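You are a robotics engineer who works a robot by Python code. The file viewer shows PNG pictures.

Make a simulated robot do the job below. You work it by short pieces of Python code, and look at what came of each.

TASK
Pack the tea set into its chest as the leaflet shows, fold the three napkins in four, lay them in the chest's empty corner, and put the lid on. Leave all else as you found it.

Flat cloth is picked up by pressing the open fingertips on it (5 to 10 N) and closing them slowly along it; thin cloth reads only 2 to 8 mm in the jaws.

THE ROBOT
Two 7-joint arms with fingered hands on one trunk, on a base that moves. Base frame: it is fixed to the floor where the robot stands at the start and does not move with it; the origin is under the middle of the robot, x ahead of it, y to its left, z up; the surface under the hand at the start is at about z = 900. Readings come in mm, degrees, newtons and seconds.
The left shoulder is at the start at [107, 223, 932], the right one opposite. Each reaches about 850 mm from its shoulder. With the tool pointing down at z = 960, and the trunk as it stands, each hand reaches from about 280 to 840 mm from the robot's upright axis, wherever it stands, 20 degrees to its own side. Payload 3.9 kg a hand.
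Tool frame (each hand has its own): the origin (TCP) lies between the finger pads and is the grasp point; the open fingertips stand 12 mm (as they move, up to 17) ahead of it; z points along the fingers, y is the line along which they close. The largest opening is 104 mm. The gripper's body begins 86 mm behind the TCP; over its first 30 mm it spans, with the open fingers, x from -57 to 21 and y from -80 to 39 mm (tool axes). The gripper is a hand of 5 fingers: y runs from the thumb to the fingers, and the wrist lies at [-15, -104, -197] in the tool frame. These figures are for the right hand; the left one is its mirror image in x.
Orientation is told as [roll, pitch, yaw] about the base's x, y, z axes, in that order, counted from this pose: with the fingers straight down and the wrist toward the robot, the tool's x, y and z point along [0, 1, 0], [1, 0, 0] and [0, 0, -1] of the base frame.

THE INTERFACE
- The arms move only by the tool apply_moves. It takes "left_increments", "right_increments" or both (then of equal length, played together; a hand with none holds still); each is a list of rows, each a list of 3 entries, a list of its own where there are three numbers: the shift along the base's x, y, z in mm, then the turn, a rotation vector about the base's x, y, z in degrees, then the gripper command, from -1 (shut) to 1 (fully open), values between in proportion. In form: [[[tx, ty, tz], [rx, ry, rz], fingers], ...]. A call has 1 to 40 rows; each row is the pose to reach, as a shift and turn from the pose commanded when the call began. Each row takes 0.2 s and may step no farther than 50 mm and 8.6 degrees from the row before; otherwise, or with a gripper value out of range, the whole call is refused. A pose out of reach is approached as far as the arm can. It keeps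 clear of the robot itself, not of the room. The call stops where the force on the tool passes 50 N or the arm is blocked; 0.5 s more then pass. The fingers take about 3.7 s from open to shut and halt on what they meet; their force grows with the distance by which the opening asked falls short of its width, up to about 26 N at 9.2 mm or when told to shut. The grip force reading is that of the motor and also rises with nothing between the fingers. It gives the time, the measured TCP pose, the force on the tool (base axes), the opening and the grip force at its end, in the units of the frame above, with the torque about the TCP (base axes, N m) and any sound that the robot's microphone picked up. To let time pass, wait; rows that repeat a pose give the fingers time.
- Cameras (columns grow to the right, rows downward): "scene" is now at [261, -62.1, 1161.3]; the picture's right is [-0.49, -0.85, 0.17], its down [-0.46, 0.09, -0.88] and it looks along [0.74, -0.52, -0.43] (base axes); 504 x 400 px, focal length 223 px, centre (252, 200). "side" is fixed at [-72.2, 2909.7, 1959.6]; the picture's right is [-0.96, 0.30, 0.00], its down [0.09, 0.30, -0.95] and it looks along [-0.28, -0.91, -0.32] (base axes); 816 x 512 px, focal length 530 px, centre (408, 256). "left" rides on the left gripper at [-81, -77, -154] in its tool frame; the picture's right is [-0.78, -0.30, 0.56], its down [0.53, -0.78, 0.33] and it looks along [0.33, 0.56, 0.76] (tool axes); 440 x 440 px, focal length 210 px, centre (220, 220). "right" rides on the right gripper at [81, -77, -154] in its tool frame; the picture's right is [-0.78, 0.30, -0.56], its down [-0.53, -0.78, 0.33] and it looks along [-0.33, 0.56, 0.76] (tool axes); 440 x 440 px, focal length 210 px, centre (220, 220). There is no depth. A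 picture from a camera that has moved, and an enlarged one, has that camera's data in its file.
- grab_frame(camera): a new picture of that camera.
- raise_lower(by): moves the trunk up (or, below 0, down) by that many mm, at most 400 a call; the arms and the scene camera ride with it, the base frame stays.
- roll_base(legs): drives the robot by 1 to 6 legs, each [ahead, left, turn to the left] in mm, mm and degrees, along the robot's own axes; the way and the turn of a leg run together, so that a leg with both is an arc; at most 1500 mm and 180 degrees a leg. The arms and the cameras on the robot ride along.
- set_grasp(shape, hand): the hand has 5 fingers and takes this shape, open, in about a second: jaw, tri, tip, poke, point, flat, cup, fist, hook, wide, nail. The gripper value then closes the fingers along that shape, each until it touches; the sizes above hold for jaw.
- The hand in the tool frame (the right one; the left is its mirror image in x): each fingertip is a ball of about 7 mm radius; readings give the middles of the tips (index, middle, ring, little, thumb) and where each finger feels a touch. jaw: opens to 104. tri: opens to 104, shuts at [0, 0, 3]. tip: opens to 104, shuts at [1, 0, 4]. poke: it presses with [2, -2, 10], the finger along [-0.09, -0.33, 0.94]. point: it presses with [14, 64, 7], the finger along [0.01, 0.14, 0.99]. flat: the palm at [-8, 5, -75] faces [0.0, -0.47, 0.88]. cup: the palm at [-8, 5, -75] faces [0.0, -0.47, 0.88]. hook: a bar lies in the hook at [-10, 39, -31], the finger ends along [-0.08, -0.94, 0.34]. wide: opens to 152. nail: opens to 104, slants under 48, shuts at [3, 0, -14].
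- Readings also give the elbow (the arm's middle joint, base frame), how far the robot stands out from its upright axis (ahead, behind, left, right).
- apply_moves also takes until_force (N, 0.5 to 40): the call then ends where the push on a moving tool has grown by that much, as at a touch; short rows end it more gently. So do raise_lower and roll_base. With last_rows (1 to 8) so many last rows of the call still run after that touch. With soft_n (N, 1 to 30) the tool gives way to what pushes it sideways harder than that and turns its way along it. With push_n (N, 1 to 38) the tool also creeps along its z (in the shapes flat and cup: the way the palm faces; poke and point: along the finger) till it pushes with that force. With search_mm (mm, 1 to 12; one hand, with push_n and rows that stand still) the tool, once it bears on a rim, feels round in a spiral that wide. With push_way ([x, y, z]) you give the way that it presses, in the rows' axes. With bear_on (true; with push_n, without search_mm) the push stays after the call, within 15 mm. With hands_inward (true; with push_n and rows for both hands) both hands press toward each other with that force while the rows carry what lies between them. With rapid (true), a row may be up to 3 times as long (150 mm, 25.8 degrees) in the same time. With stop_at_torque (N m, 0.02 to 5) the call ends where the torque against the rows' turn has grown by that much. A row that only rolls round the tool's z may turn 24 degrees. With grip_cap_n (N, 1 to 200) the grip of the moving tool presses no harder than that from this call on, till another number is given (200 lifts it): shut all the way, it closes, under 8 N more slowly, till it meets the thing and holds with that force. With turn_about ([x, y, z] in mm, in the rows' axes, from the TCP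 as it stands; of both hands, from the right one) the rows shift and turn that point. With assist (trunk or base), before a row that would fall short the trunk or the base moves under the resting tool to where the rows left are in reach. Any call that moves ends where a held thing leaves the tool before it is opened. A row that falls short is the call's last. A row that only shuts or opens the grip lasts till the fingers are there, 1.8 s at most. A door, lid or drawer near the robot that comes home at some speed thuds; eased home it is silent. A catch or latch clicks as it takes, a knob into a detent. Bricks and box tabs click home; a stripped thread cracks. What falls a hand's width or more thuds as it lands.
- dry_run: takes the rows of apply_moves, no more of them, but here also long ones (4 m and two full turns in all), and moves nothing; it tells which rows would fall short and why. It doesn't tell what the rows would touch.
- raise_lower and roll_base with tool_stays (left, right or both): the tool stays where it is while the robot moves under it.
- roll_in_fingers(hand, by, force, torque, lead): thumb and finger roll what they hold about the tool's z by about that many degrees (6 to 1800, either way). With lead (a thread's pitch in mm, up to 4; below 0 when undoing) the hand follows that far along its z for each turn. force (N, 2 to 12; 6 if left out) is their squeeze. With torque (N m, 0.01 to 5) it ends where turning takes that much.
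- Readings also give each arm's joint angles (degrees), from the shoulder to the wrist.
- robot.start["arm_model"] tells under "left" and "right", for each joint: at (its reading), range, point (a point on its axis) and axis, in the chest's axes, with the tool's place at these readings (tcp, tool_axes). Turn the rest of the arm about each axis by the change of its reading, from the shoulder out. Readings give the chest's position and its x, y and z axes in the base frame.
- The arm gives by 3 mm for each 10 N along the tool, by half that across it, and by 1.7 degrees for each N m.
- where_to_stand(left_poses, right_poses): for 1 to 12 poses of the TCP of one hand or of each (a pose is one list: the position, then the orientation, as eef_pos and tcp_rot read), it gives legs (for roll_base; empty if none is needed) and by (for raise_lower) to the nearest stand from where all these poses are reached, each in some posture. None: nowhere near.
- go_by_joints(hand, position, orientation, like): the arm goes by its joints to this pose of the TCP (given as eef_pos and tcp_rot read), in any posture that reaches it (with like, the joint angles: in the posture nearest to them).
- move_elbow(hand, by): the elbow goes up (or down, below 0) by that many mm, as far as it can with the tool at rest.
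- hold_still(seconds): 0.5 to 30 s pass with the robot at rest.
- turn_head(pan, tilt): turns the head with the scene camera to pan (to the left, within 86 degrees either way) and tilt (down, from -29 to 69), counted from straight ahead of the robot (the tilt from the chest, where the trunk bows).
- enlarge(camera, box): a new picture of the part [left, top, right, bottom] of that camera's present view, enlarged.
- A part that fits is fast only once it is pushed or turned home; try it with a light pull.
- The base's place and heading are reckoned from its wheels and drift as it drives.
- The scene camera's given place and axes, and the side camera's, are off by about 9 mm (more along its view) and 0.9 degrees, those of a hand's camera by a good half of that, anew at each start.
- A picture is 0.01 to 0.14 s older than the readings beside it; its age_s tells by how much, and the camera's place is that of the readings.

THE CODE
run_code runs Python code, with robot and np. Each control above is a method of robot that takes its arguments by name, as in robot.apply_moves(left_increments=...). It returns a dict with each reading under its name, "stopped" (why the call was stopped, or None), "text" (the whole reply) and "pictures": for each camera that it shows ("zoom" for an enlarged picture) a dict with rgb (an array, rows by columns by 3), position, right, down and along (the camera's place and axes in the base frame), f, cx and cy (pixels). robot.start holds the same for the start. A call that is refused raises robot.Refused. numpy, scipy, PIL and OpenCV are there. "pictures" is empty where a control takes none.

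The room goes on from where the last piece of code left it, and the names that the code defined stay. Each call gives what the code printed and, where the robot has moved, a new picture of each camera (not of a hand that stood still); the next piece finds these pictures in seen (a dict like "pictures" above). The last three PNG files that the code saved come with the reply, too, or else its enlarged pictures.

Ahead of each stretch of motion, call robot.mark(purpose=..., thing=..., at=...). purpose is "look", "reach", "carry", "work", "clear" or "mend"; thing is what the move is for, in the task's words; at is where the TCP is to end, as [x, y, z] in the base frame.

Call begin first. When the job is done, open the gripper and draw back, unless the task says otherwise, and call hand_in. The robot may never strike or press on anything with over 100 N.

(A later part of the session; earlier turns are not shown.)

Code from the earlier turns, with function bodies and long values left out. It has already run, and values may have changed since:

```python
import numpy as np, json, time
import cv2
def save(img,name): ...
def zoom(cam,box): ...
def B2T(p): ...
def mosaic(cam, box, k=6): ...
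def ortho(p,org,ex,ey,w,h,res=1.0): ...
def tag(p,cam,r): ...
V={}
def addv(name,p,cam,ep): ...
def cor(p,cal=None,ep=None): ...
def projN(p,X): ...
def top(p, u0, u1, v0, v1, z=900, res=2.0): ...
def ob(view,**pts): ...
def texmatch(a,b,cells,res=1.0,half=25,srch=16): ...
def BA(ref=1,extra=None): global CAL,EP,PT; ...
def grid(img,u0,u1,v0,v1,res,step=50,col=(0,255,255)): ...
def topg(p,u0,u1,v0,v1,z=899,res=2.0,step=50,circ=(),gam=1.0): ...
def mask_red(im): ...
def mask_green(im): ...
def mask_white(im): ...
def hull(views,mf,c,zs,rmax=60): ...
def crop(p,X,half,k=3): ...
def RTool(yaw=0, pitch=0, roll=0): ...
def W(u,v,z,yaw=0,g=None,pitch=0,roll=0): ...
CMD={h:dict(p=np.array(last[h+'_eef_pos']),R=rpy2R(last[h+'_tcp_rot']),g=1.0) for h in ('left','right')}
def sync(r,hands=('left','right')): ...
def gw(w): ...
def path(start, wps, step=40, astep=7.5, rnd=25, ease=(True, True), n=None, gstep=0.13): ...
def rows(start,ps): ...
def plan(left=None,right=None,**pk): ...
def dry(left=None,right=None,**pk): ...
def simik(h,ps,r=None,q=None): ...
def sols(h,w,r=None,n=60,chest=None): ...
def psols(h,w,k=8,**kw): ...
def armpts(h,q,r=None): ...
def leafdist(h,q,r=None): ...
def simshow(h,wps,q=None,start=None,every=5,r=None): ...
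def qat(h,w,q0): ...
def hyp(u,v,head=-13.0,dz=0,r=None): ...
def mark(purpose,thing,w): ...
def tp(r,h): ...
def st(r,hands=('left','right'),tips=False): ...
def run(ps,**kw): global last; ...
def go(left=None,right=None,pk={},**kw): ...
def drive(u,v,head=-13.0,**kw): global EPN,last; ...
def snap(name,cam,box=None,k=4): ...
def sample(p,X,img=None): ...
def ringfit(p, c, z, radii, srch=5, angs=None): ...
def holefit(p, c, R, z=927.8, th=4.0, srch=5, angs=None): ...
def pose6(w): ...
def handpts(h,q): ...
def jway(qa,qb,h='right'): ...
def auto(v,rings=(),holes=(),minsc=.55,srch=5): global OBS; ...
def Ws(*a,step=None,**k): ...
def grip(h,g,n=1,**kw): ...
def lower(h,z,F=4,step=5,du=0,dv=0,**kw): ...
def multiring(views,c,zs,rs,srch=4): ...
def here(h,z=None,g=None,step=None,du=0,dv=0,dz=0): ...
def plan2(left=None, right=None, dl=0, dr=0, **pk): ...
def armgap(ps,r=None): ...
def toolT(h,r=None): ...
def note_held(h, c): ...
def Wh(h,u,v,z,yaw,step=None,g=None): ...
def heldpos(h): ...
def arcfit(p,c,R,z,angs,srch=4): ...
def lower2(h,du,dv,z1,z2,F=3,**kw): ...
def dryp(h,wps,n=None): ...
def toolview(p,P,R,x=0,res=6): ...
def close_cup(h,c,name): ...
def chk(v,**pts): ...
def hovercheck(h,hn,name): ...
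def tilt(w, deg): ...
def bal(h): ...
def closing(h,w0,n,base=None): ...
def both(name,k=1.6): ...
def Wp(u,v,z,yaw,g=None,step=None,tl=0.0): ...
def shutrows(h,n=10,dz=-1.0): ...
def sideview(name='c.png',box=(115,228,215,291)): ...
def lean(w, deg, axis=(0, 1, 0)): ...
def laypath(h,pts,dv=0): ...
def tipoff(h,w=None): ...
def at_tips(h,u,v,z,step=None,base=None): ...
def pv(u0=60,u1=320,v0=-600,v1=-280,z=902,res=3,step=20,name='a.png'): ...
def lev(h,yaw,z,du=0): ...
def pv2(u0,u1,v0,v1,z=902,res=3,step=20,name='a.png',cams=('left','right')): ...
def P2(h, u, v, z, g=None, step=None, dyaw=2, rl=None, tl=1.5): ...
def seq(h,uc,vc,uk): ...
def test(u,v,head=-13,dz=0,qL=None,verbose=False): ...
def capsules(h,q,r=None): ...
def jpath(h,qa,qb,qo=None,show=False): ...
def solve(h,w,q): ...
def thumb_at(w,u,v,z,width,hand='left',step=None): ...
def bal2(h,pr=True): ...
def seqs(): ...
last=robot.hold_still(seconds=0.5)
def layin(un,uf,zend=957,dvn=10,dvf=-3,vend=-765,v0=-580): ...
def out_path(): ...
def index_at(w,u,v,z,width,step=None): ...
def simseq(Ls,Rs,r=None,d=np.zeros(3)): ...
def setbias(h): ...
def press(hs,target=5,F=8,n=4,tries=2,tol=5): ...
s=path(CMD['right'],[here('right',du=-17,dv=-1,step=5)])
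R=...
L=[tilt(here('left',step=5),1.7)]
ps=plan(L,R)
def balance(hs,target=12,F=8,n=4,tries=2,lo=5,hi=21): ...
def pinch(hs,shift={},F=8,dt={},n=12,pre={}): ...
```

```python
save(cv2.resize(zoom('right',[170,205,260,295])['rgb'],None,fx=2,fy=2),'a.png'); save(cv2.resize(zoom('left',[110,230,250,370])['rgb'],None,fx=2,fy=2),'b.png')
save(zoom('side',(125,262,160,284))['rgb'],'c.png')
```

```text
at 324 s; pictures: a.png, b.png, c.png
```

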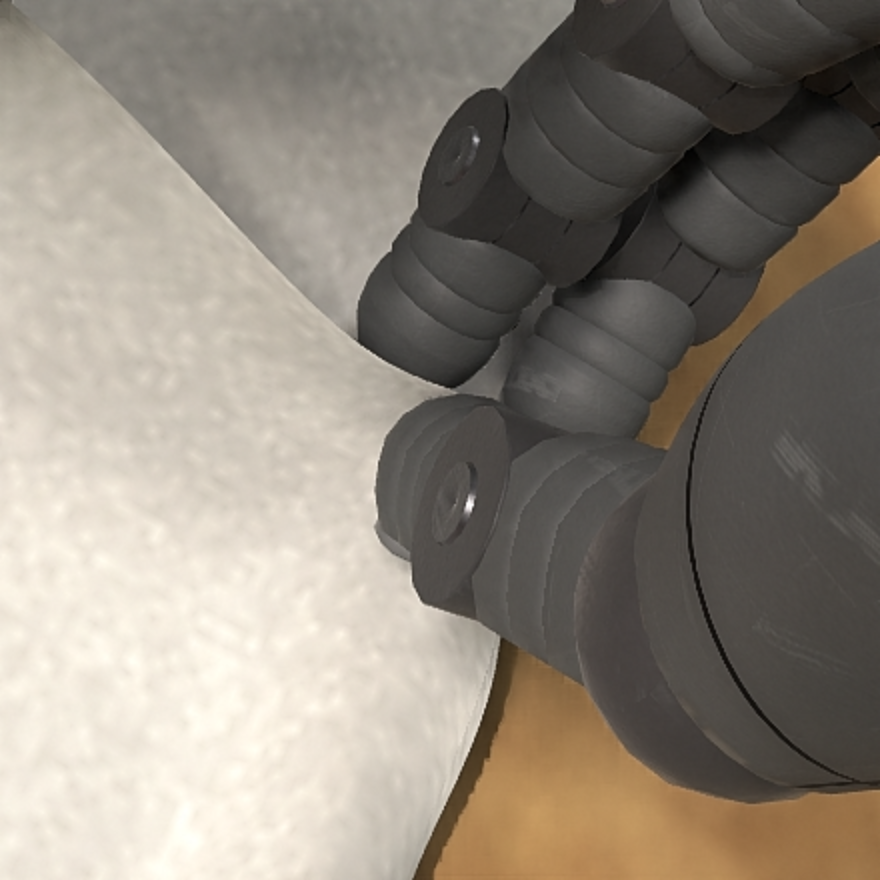

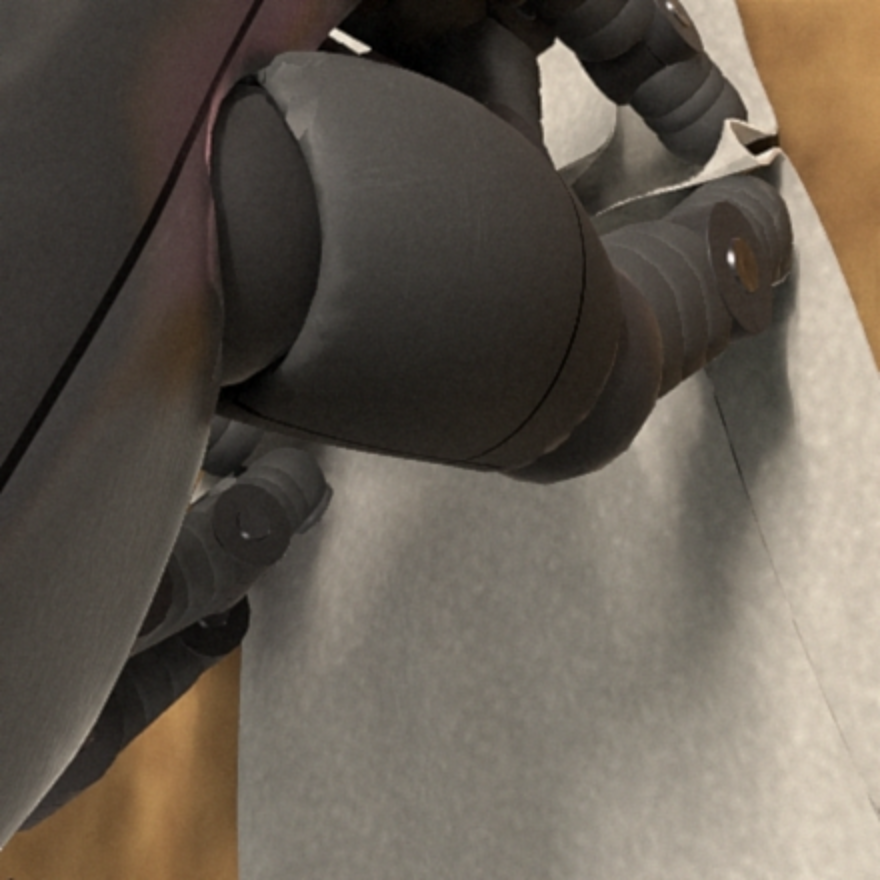

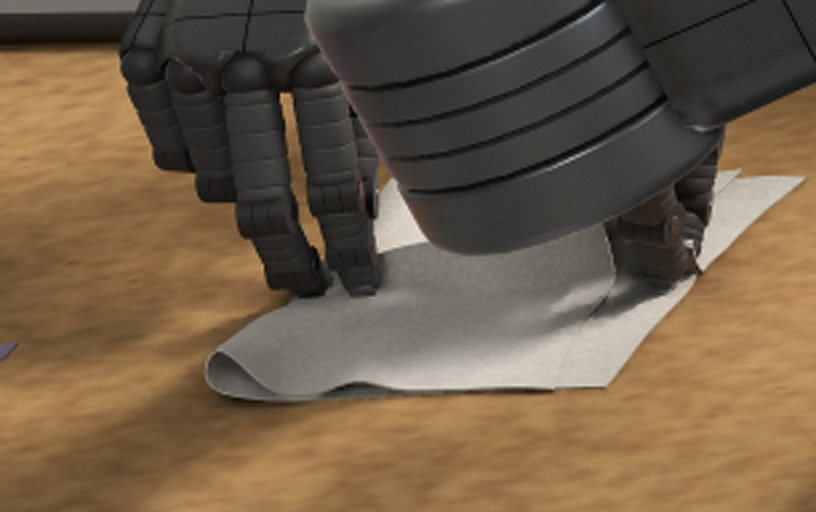

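```python
h='right'; t=B2T(CMD[h]['p']); mark('work','white napkin',W(270,-330,912))
R=[here(h,t[2]+13,step=6),here(h,t[2]+13,g=gw(14),dv=3,step=2),here(h,t[2]+12,g=gw(25),dv=6,du=-1,step=3),here(h,t[2]+6.5,dv=6,du=-1,step=4)]
ps=plan(right=R,rnd=0,gstep=0.105); print(len(ps[h])); run(ps); st(last,[h],tips=True)
save(cv2.resize(zoom('right',[150,185,280,315])['rgb'],None,fx=2,fy=2),'a.png'); save(zoom('side',(125,262,160,284))['rgb'],'c.png')
```

```text
9
!! ended off the aim None {'right': array([ 0.1, -2.6, -5.3])}
t 325.9 stopped None
  right T [ 270.1 -333.1  913.1] [ 1.2  0.6 95.1] F [-0.1 -0.   0.3] Tq [0.05, -0.06, -0.03] w 23.2 g 0.0 elb [  59. -609. 1108.] J [ 72.  17. -72.  61.  99. -73. -59.]
    tips [[7.7, 18.8, 4.2], [-8.9, 18.8, 3.8], [-25.0, -7.1, -56.1], [-36.7, -8.5, -61.9], [-0.4, -20.3, 3.2]]
   left_touch : [[-4.6, 13.1, 11.0], None, None, None, None]
   right joints allow a turn about the tool's z of : [100.0, -40.0]
at 326 s; pictures: scene, right, side, a.png, c.png
```

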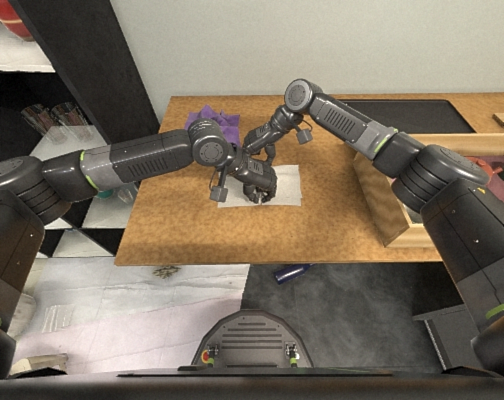

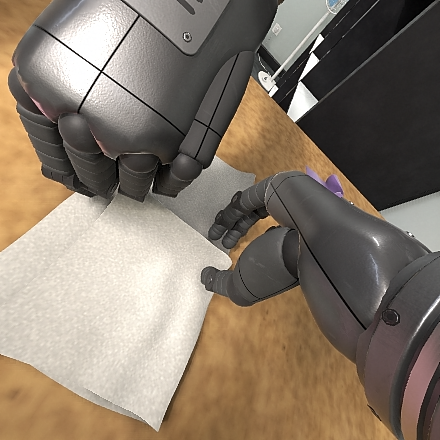

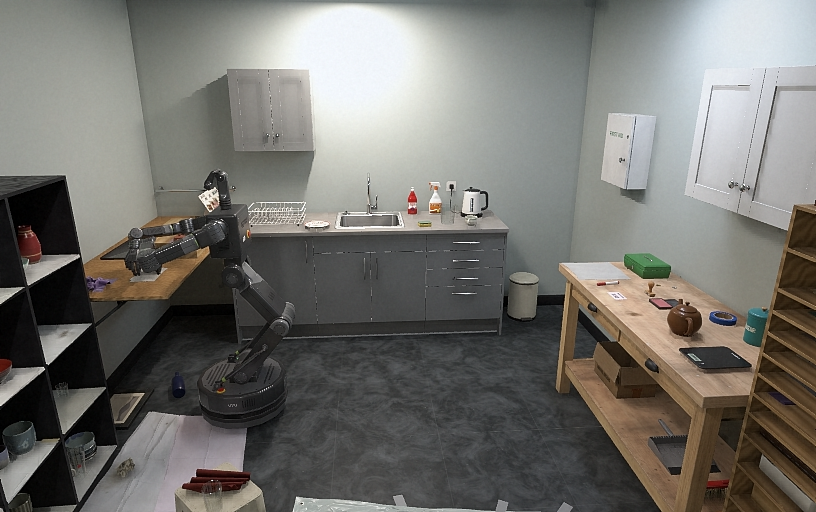

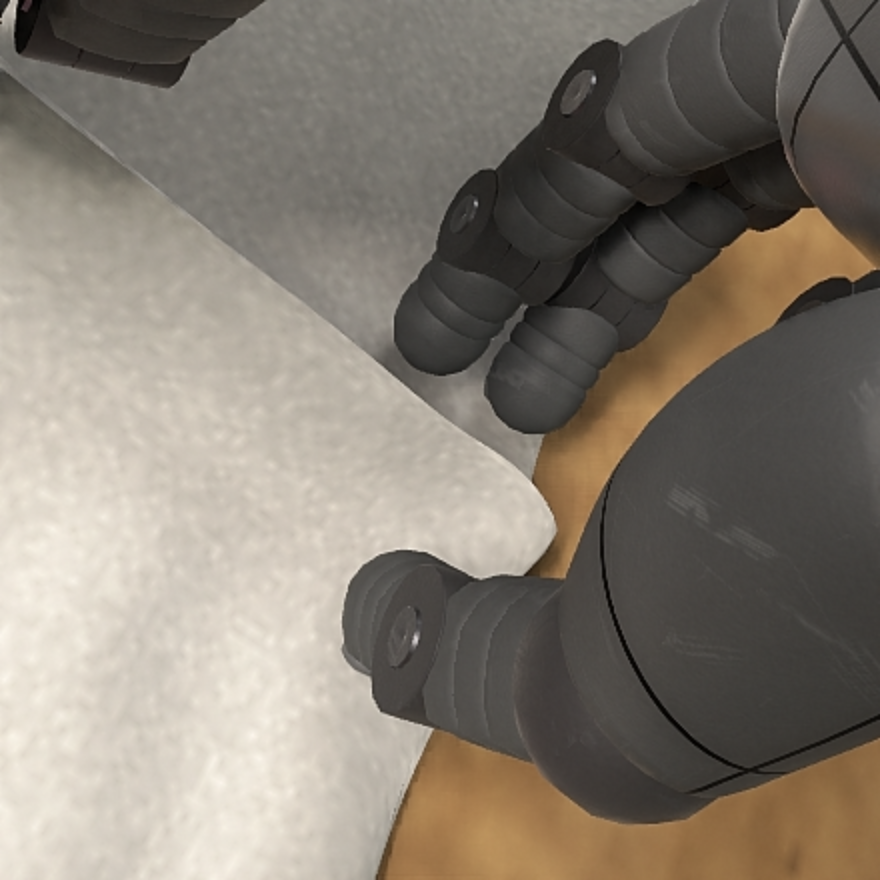

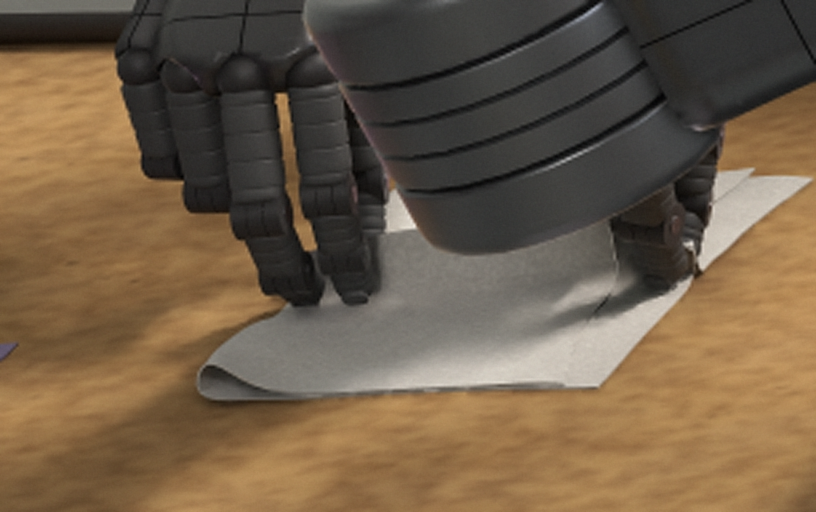

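```python
h='right'; run({h:[here(h,g=CMD[h]['g'],du=-1.5)]*2},push_n=6); bal2(h)
pinch([h],shift={h:3},F=6,dt={h:0},n=8)
save(cv2.resize(zoom('right',[150,185,280,315])['rgb'],None,fx=2,fy=2),'a.png')
tl_,tr_=B2T(CMD['left']['p']),B2T(CMD['right']['p']); print(tl_,tr_)
mark('work','white napkin',W(160,-332,985))
L=[here('left',dz=12,step=6),P2('left',tl_[0]+2,tl_[1]+1,988,step=20,dyaw=2,rl=-4,tl=0)]
R=[here('right',dz=12,step=6),P2('right',tr_[0]-1,tr_[1]-1,988,step=20,dyaw=3,rl=1,tl=0)]
ps=plan(L,R); ps={k:[dict(CMD[k])]+p for k,p in ps.items()}; armgap(ps); run(ps,grip_cap_n=14); st(last,tips=True)
save(cv2.resize(zoom('scene',[190,110,330,225])['rgb'],None,fx=2,fy=2),'b.png'); save(zoom('side',(112,240,192,295))['rgb'],'c.png')
```

```text
right push 7.3 cop y -6 x -4 Fy -0.2
t 330.3 stopped None
  right T [ 269.  -334.7  912.4] [ 1.1  0.4 95.1] F [-0.9  2.2  5.6] Tq [0.04, -0.04, -0.01] w 0.5 g 7.2 elb [  57. -612. 1106.] J [ 72.  17. -71.  62.  99. -73. -59.]
    tips [[8.8, 1.9, 3.9], [-9.3, 0.7, 4.0], [-25.2, -4.2, -66.0], [-36.5, -5.8, -70.9], [0.3, -14.5, 3.3]]
   left_touch : [[-4.0, 11.9, 11.8], None, None, None, None]
   right joints allow a turn about the tool's z of : [100.0, -40.0]
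[ 158.  -332.2  911.6] [ 269.  -334.7  912.4]
arm gap 58 {'left': 'err 0.5 leaf 930', 'right': 'err 0.3 leaf 638'}
!! ended off the aim None {'left': array([ 0.1,  2.4, -4.4]), 'right': array([-0.1, -1.7, -3.9])}
t 332.4 stopped None
  left T [ 160.1 -328.8  983.6] [  3.9   0.8 -88.3] F [-0.2  0.6  0.1] Tq [-0.08, -0.01, 0.01] w 8.3 g 14.3 elb [  51.   57. 1140.] J [ 77.  29. -77. 103.  87. -63. -19.]
    tips [[-1.3, 7.7, 3.4], [8.7, -3.7, -57.9], [25.9, -3.5, -64.4], [36.6, -6.0, -70.7], [-1.6, -6.7, 1.4]]
  right T [ 267.9 -337.4  984.1] [ 1.2  0.4 93. ] F [-0.3 -0.1 -0.5] Tq [0.04, -0.03, -0.03] w 0.0 g 14.2 elb [  63. -623. 1136.] J [ 77.  19. -68.  67. 100. -77. -51.]
    tips [[7.8, 1.6, 4.5], [-9.5, 0.7, 4.2], [-25.0, -3.9, -65.2], [-36.5, -5.8, -70.9], [-0.9, -12.6, 2.4]]
   left joints allow a turn about the tool's z of : [100.0, -170.0]
   right joints allow a turn about the tool's z of : [100.0, -50.0]
at 332 s; pictures: scene, right, left, side, a.png, b.png, c.png
```

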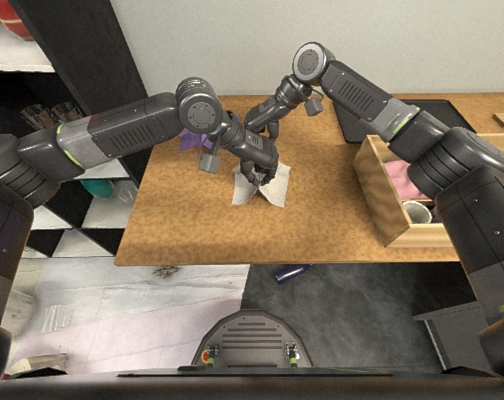

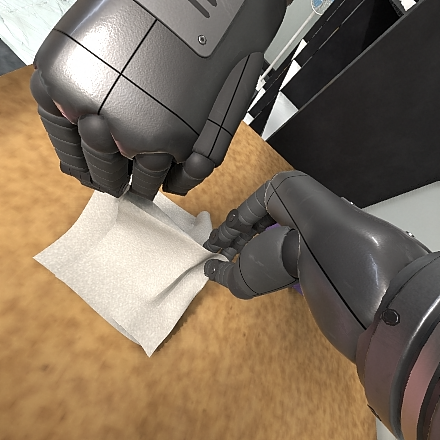

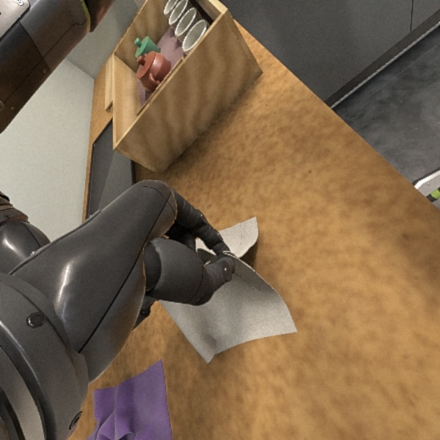

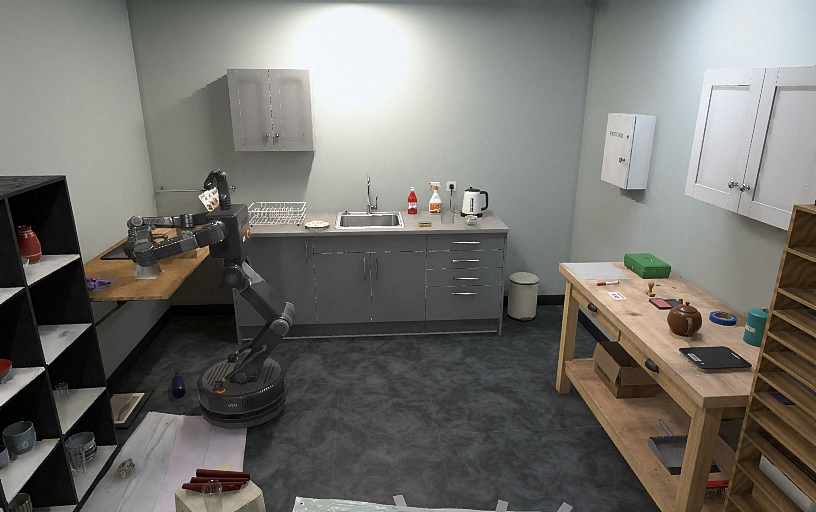

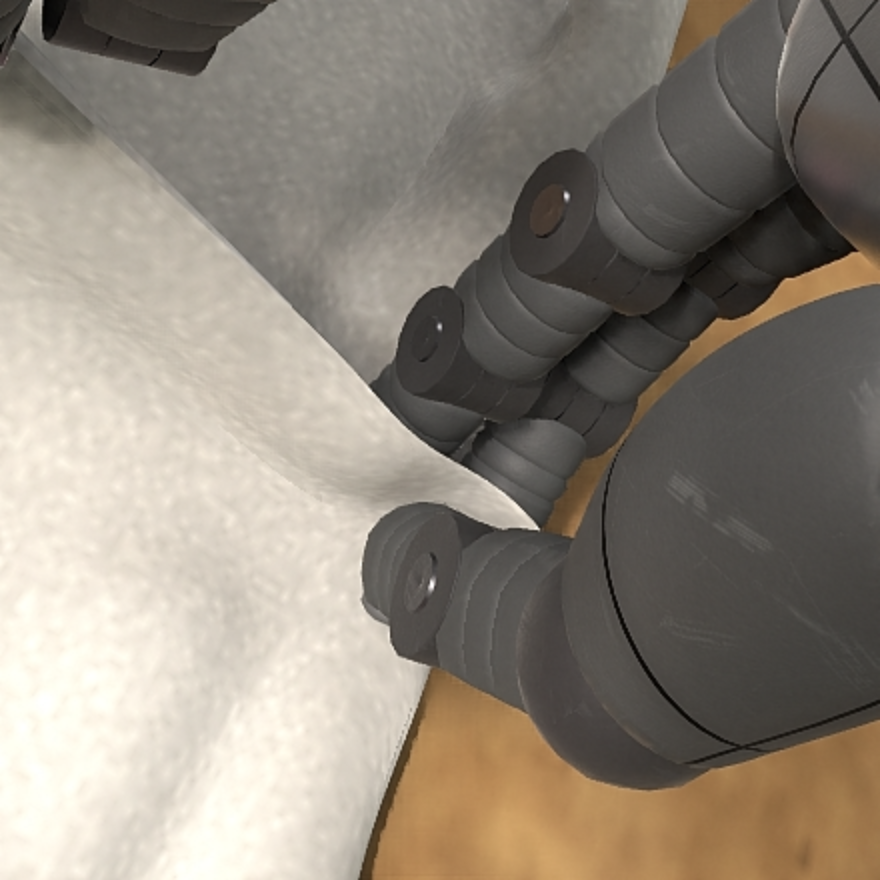

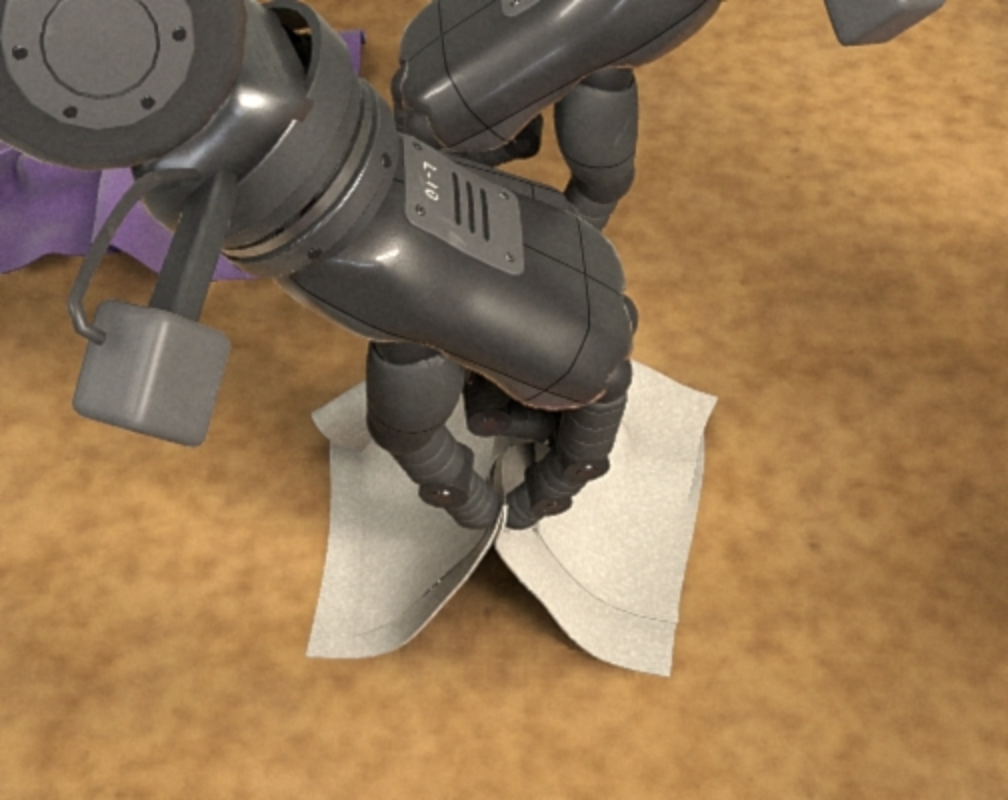

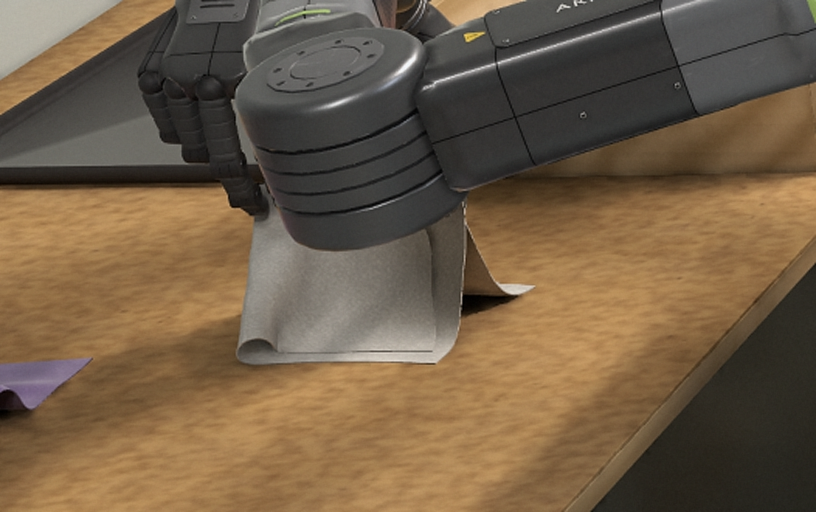

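```python
mark('carry','white napkin',W(157,-757,965))
L=[P2('left',157,-345,1092,step=28,dyaw=0,rl=-4,tl=0)]; R=[P2('right',265,-340,1092,step=28,dyaw=0,rl=1,tl=0)]
ps=plan(L,R); armgap(ps); run(ps)
drive(-250,-525); st(last)
snap('ch','scene',[230,110,450,260],4)
save(topg(V['ch'],60,330,-900,-580,948.6,2.5,25),'a.png')
save(cv2.resize(zoom('scene',[210,90,330,210])['rgb'],None,fx=2,fy=2),'b.png'); save(zoom('side',(125,215,205,275))['rgb'],'c.png')
```

```text
arm gap 57 {'left': 'err 0.2 leaf 914', 'right': 'err 0.4 leaf 635'}
base [-256.2 -515.9    0. ] -12.7 None
t 336.7 stopped None
  left T [ 163.4 -549.4 1090.3] [  3.8  -0.3 -89. ] F [-0.3  0.5  0. ] Tq [-0.09, -0.02, 0.04] w 8.3 g 14.1 elb [  65. -172. 1196.] J [ 88.  25. -71. 100.  96. -71. -16.]
  right T [ 271.5 -541.9 1090.1] [ 1.1 -0.1 90.7] F [ 0.1 -0.1 -0.5] Tq [0.03, 0.01, 0.02] w 0.0 g 14.0 elb [  74. -838. 1191.] J [ 87.  21. -66.  70. 104. -83. -42.]
at 338 s; pictures: scene, right, left, side, a.png, b.png, c.png
```

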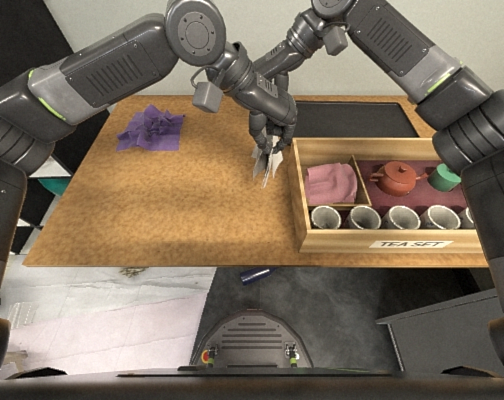

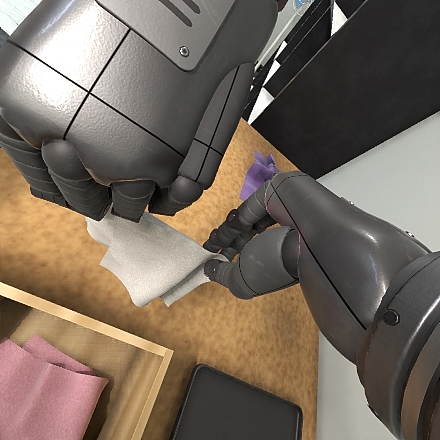

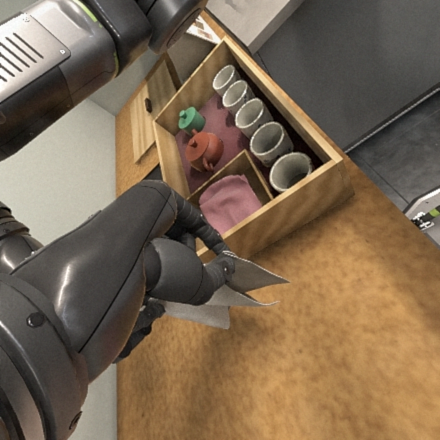

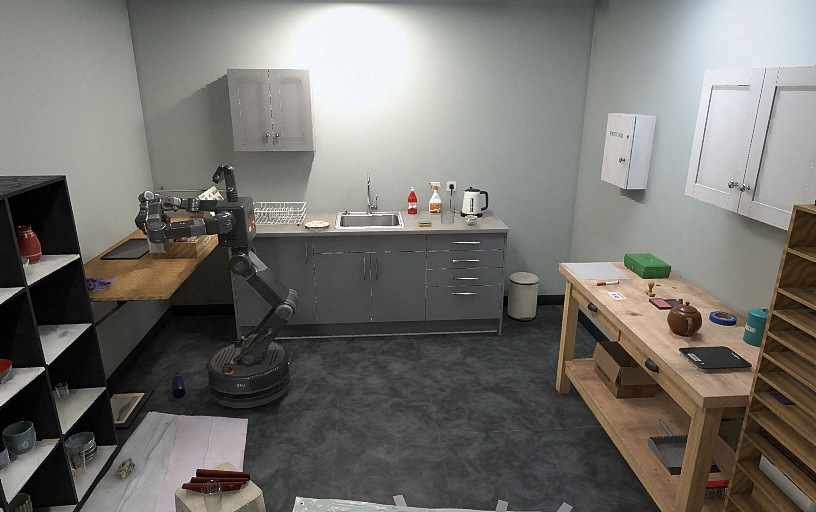

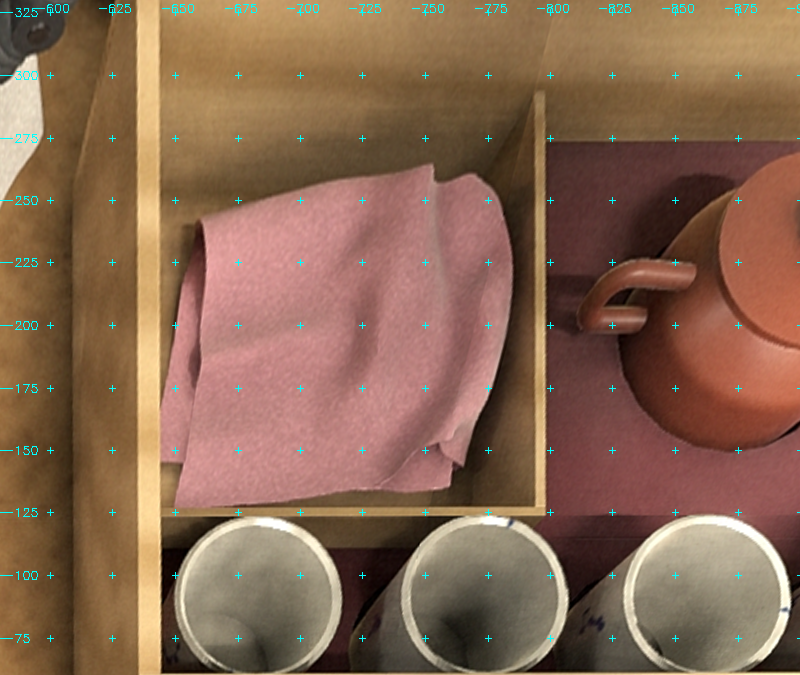

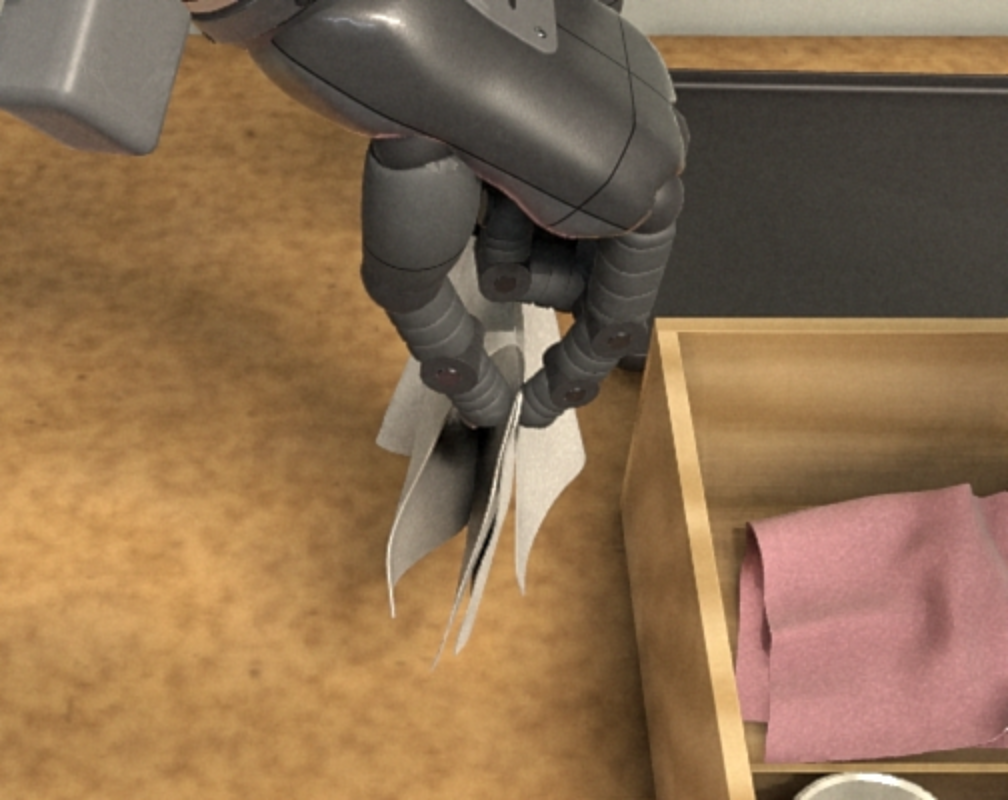

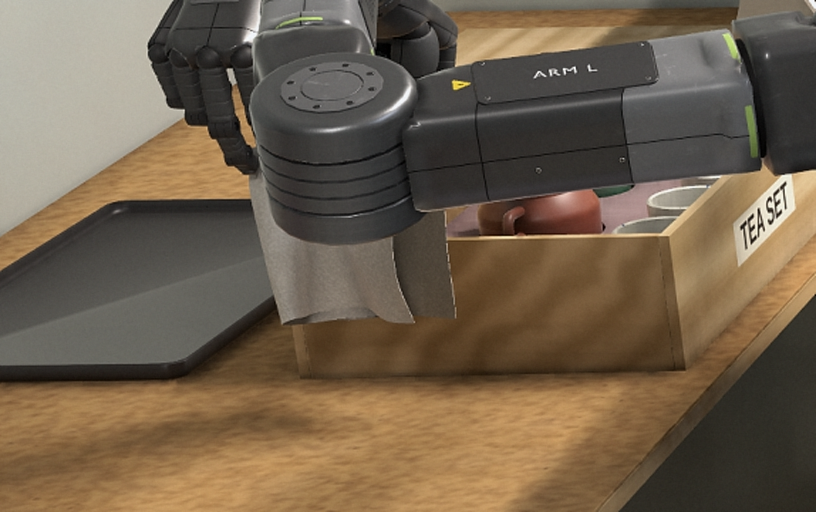

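```python
def layin(un,uf,zend=966,dvn=0,dvf=6,vend=-765):
    pts=[(-590,1082,0,0,30),(-655,1050,-4,4,22),(-705,1010,-10,8,16),(vend+22,zend+12,-14,10,12),(vend,zend,-14,10,8)]
    L=[lean(P2('left',un,v+dvn,z,dyaw=0,rl=-4+rl,tl=0,step=s),a,axis=(1,0,0)) for v,z,rl,a,s in pts]
    R=[lean(P2('right',uf,v+dvf,z,dyaw=0,rl=1+rl,tl=0,step=s),a,axis=(1,0,0)) for v,z,rl,a,s in pts]
    return L,R
L,R=layin(162,270,zend=966,vend=-760)
ps=plan(L,R); print(len(ps['left'])); g_=armgap(ps)
r=robot.dry_run(**{h+'_increments':rows(CMD[h],ps[h]) for h in ps}); print(r['text'][:100])
if g_>10 and 'short' not in r['text']:
    run(ps); st(last)
    snap('cl','left',[140,150,380,420],4); save(topg(V['cl'],100,320,-830,-600,918,3.5,20),'a.png')
    save(cv2.resize(zoom('scene',[270,120,400,235])['rgb'],None,fx=2,fy=2),'b.png')
```

```text
17
arm gap 34 {'left': 'err 0.4 leaf 506', 'right': 'err 0.5 leaf 318'}
every row is in reach
left fingertips at the last pose, as now bent (base frame): [[364.0, -685.0, 9
t 342.4 stopped None
  left T [ 159.7 -761.2  967.5] [ 18.   10.1 -89.8] F [ 0.3  0.6 -0.1] Tq [-0.1, 0.03, -0.02] w 8.3 g 14.3 elb [  73. -388. 1184.] J [ 87. -14. -91.  73.  71. -61.  -7.]
  right T [ 267.5 -755.5  967. ] [-12.8 -10.   90.1] F [ 0.   0.3 -0.4] Tq [0.02, 0.02, 0.0] w 0.0 g 7.0 elb [ -48. -988. 1110.] J [ 60.  52. -54.  82. 110. -70. -76.]
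   left joints allow a turn about the tool's z of : [30.0, -70.0]
   right joints allow a turn about the tool's z of : [80.0, -120.0]
at 342 s; pictures: scene, right, left, side, a.png, b.png
```

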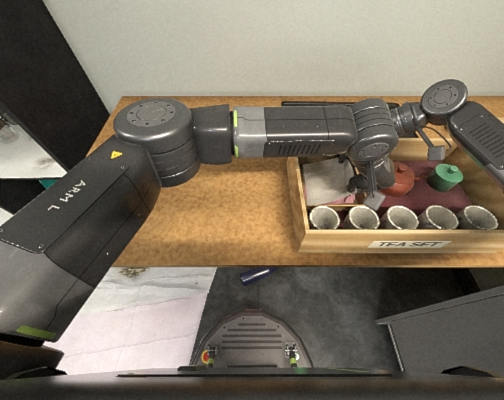

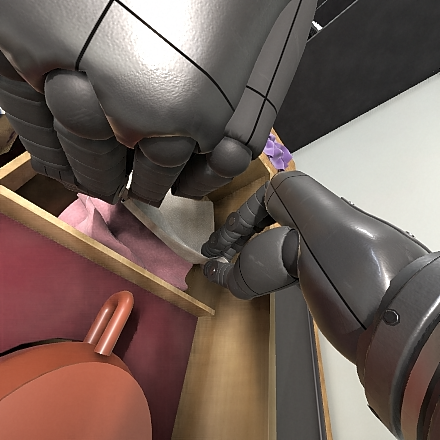

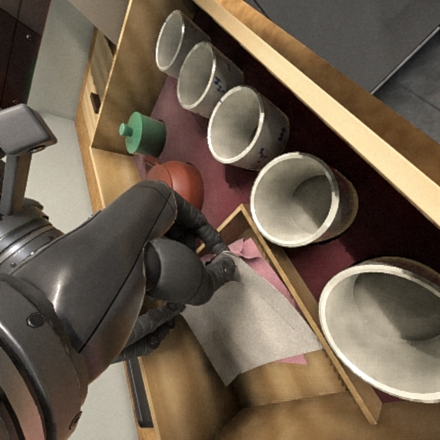

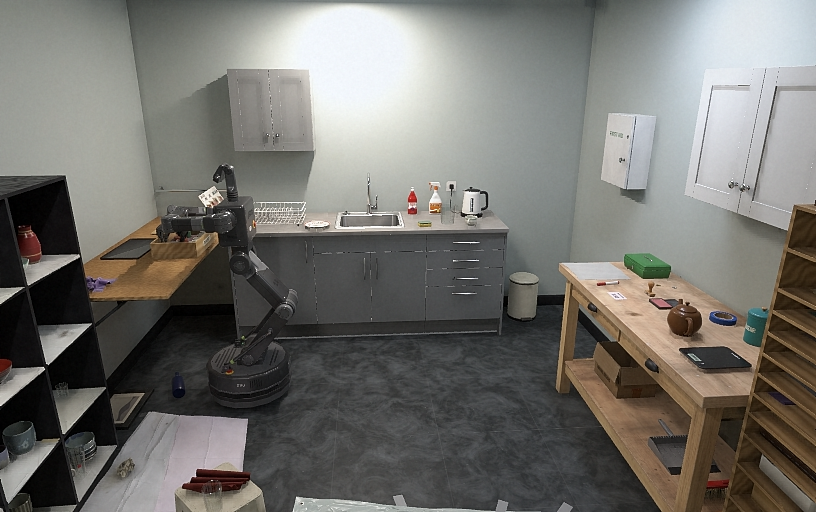

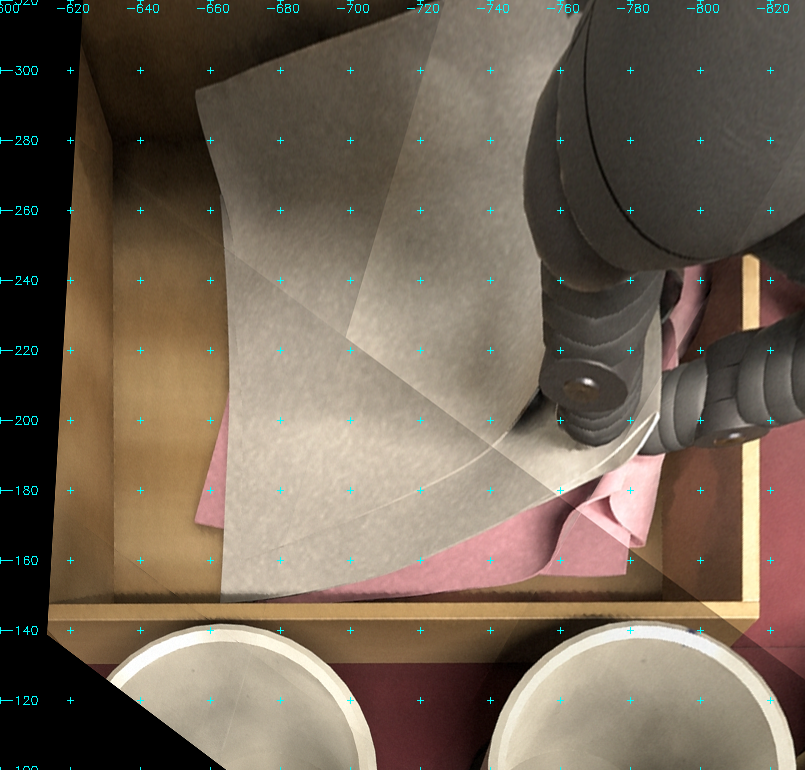

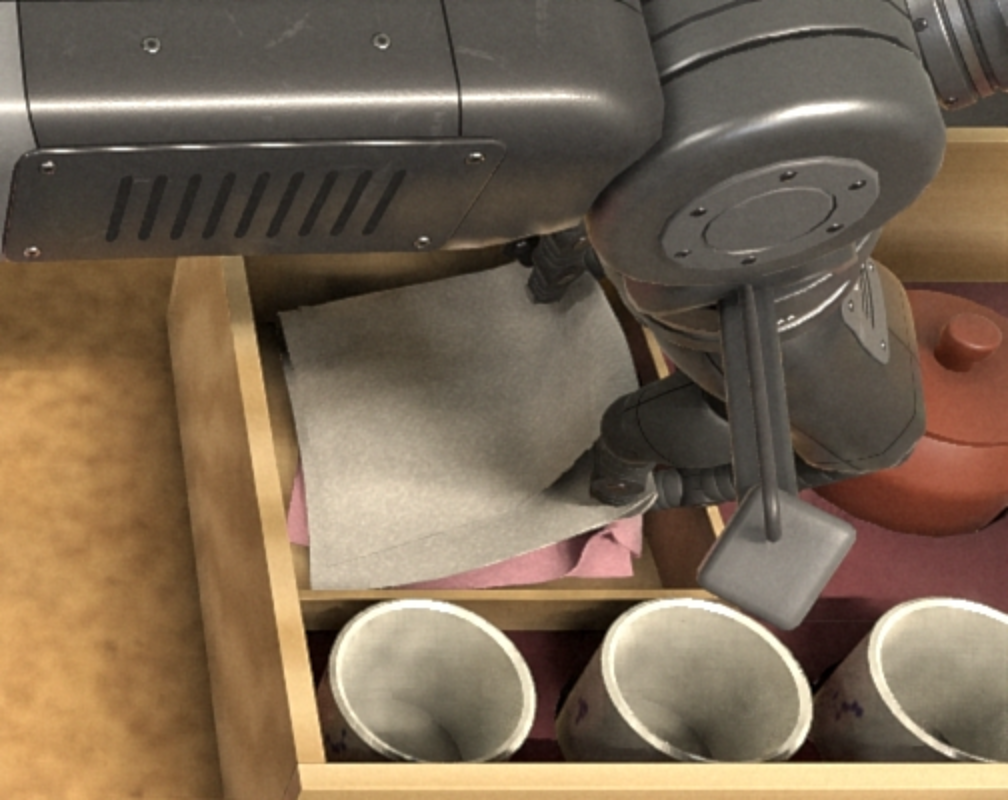

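```python
mark('clear','white napkin',W(165,-660,1070))
tl_,tr_=B2T(CMD['left']['p']),B2T(CMD['right']['p'])
L=[here('left',dv=3,dz=-6,g=gw(17),step=2.5),here('left',dv=3,dz=-4,g=gw(18),step=1),here('left',tl_[2]+32,dv=6,step=14),P2('left',168,-665,1070,step=32,dyaw=5,rl=-4,tl=0)]
R=[here('right',dv=3,dz=-3,g=gw(17),step=2.5),here('right',dv=3,dz=-1,g=gw(18),step=1),here('right',tr_[2]+32,dv=6,step=14),P2('right',272,-735,1078,step=32,dyaw=-5,rl=0,tl=0)]
ps=plan(L,R); print(len(ps['left'])); armgap(ps); run(ps); st(last)
snap('cl','left',None,3); snap('cr','right',None,3)
save(np.hstack([topg(V[k],100,320,-830,-600,925,3.5,20) for k in ('cl','cr')]),'a.png')
save(cv2.resize(zoom('scene',[280,130,400,235])['rgb'],None,fx=2,fy=2),'b.png')
snap('us','scene',[105,95,200,160],6); save(topg(V['us'],320,620,-320,-20,901,3,25),'c.png')
```

```text
12
arm gap 29 {'left': 'err 0.5 leaf 506', 'right': 'err 0.2 leaf 318'}
t 345.7 stopped None
  left T [ 165.6 -666.5 1072.1] [  4.2  -0.4 -85. ] F [-0.2  0.1  0.1] Tq [-0.02, 0.0, 0.01] w 17.5 g 0.1 elb [  88. -268. 1217.] J [ 92.   8. -80.  88.  90. -62.  -5.]
  right T [ 269.9 -736.2 1079.8] [-0.1  0.  85. ] F [ 0.2 -0.4 -0.7] Tq [0.11, -0.01, 0.01] w 18.3 g 0.1 elb [  10. -951. 1176.] J [ 82.  44. -60.  75. 107. -89. -53.]
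   left joints allow a turn about the tool's z of : [80.0, -140.0]
   right joints allow a turn about the tool's z of : [240.0, -60.0]
at 346 s; pictures: scene, right, left, side, a.png, b.png, c.png
```

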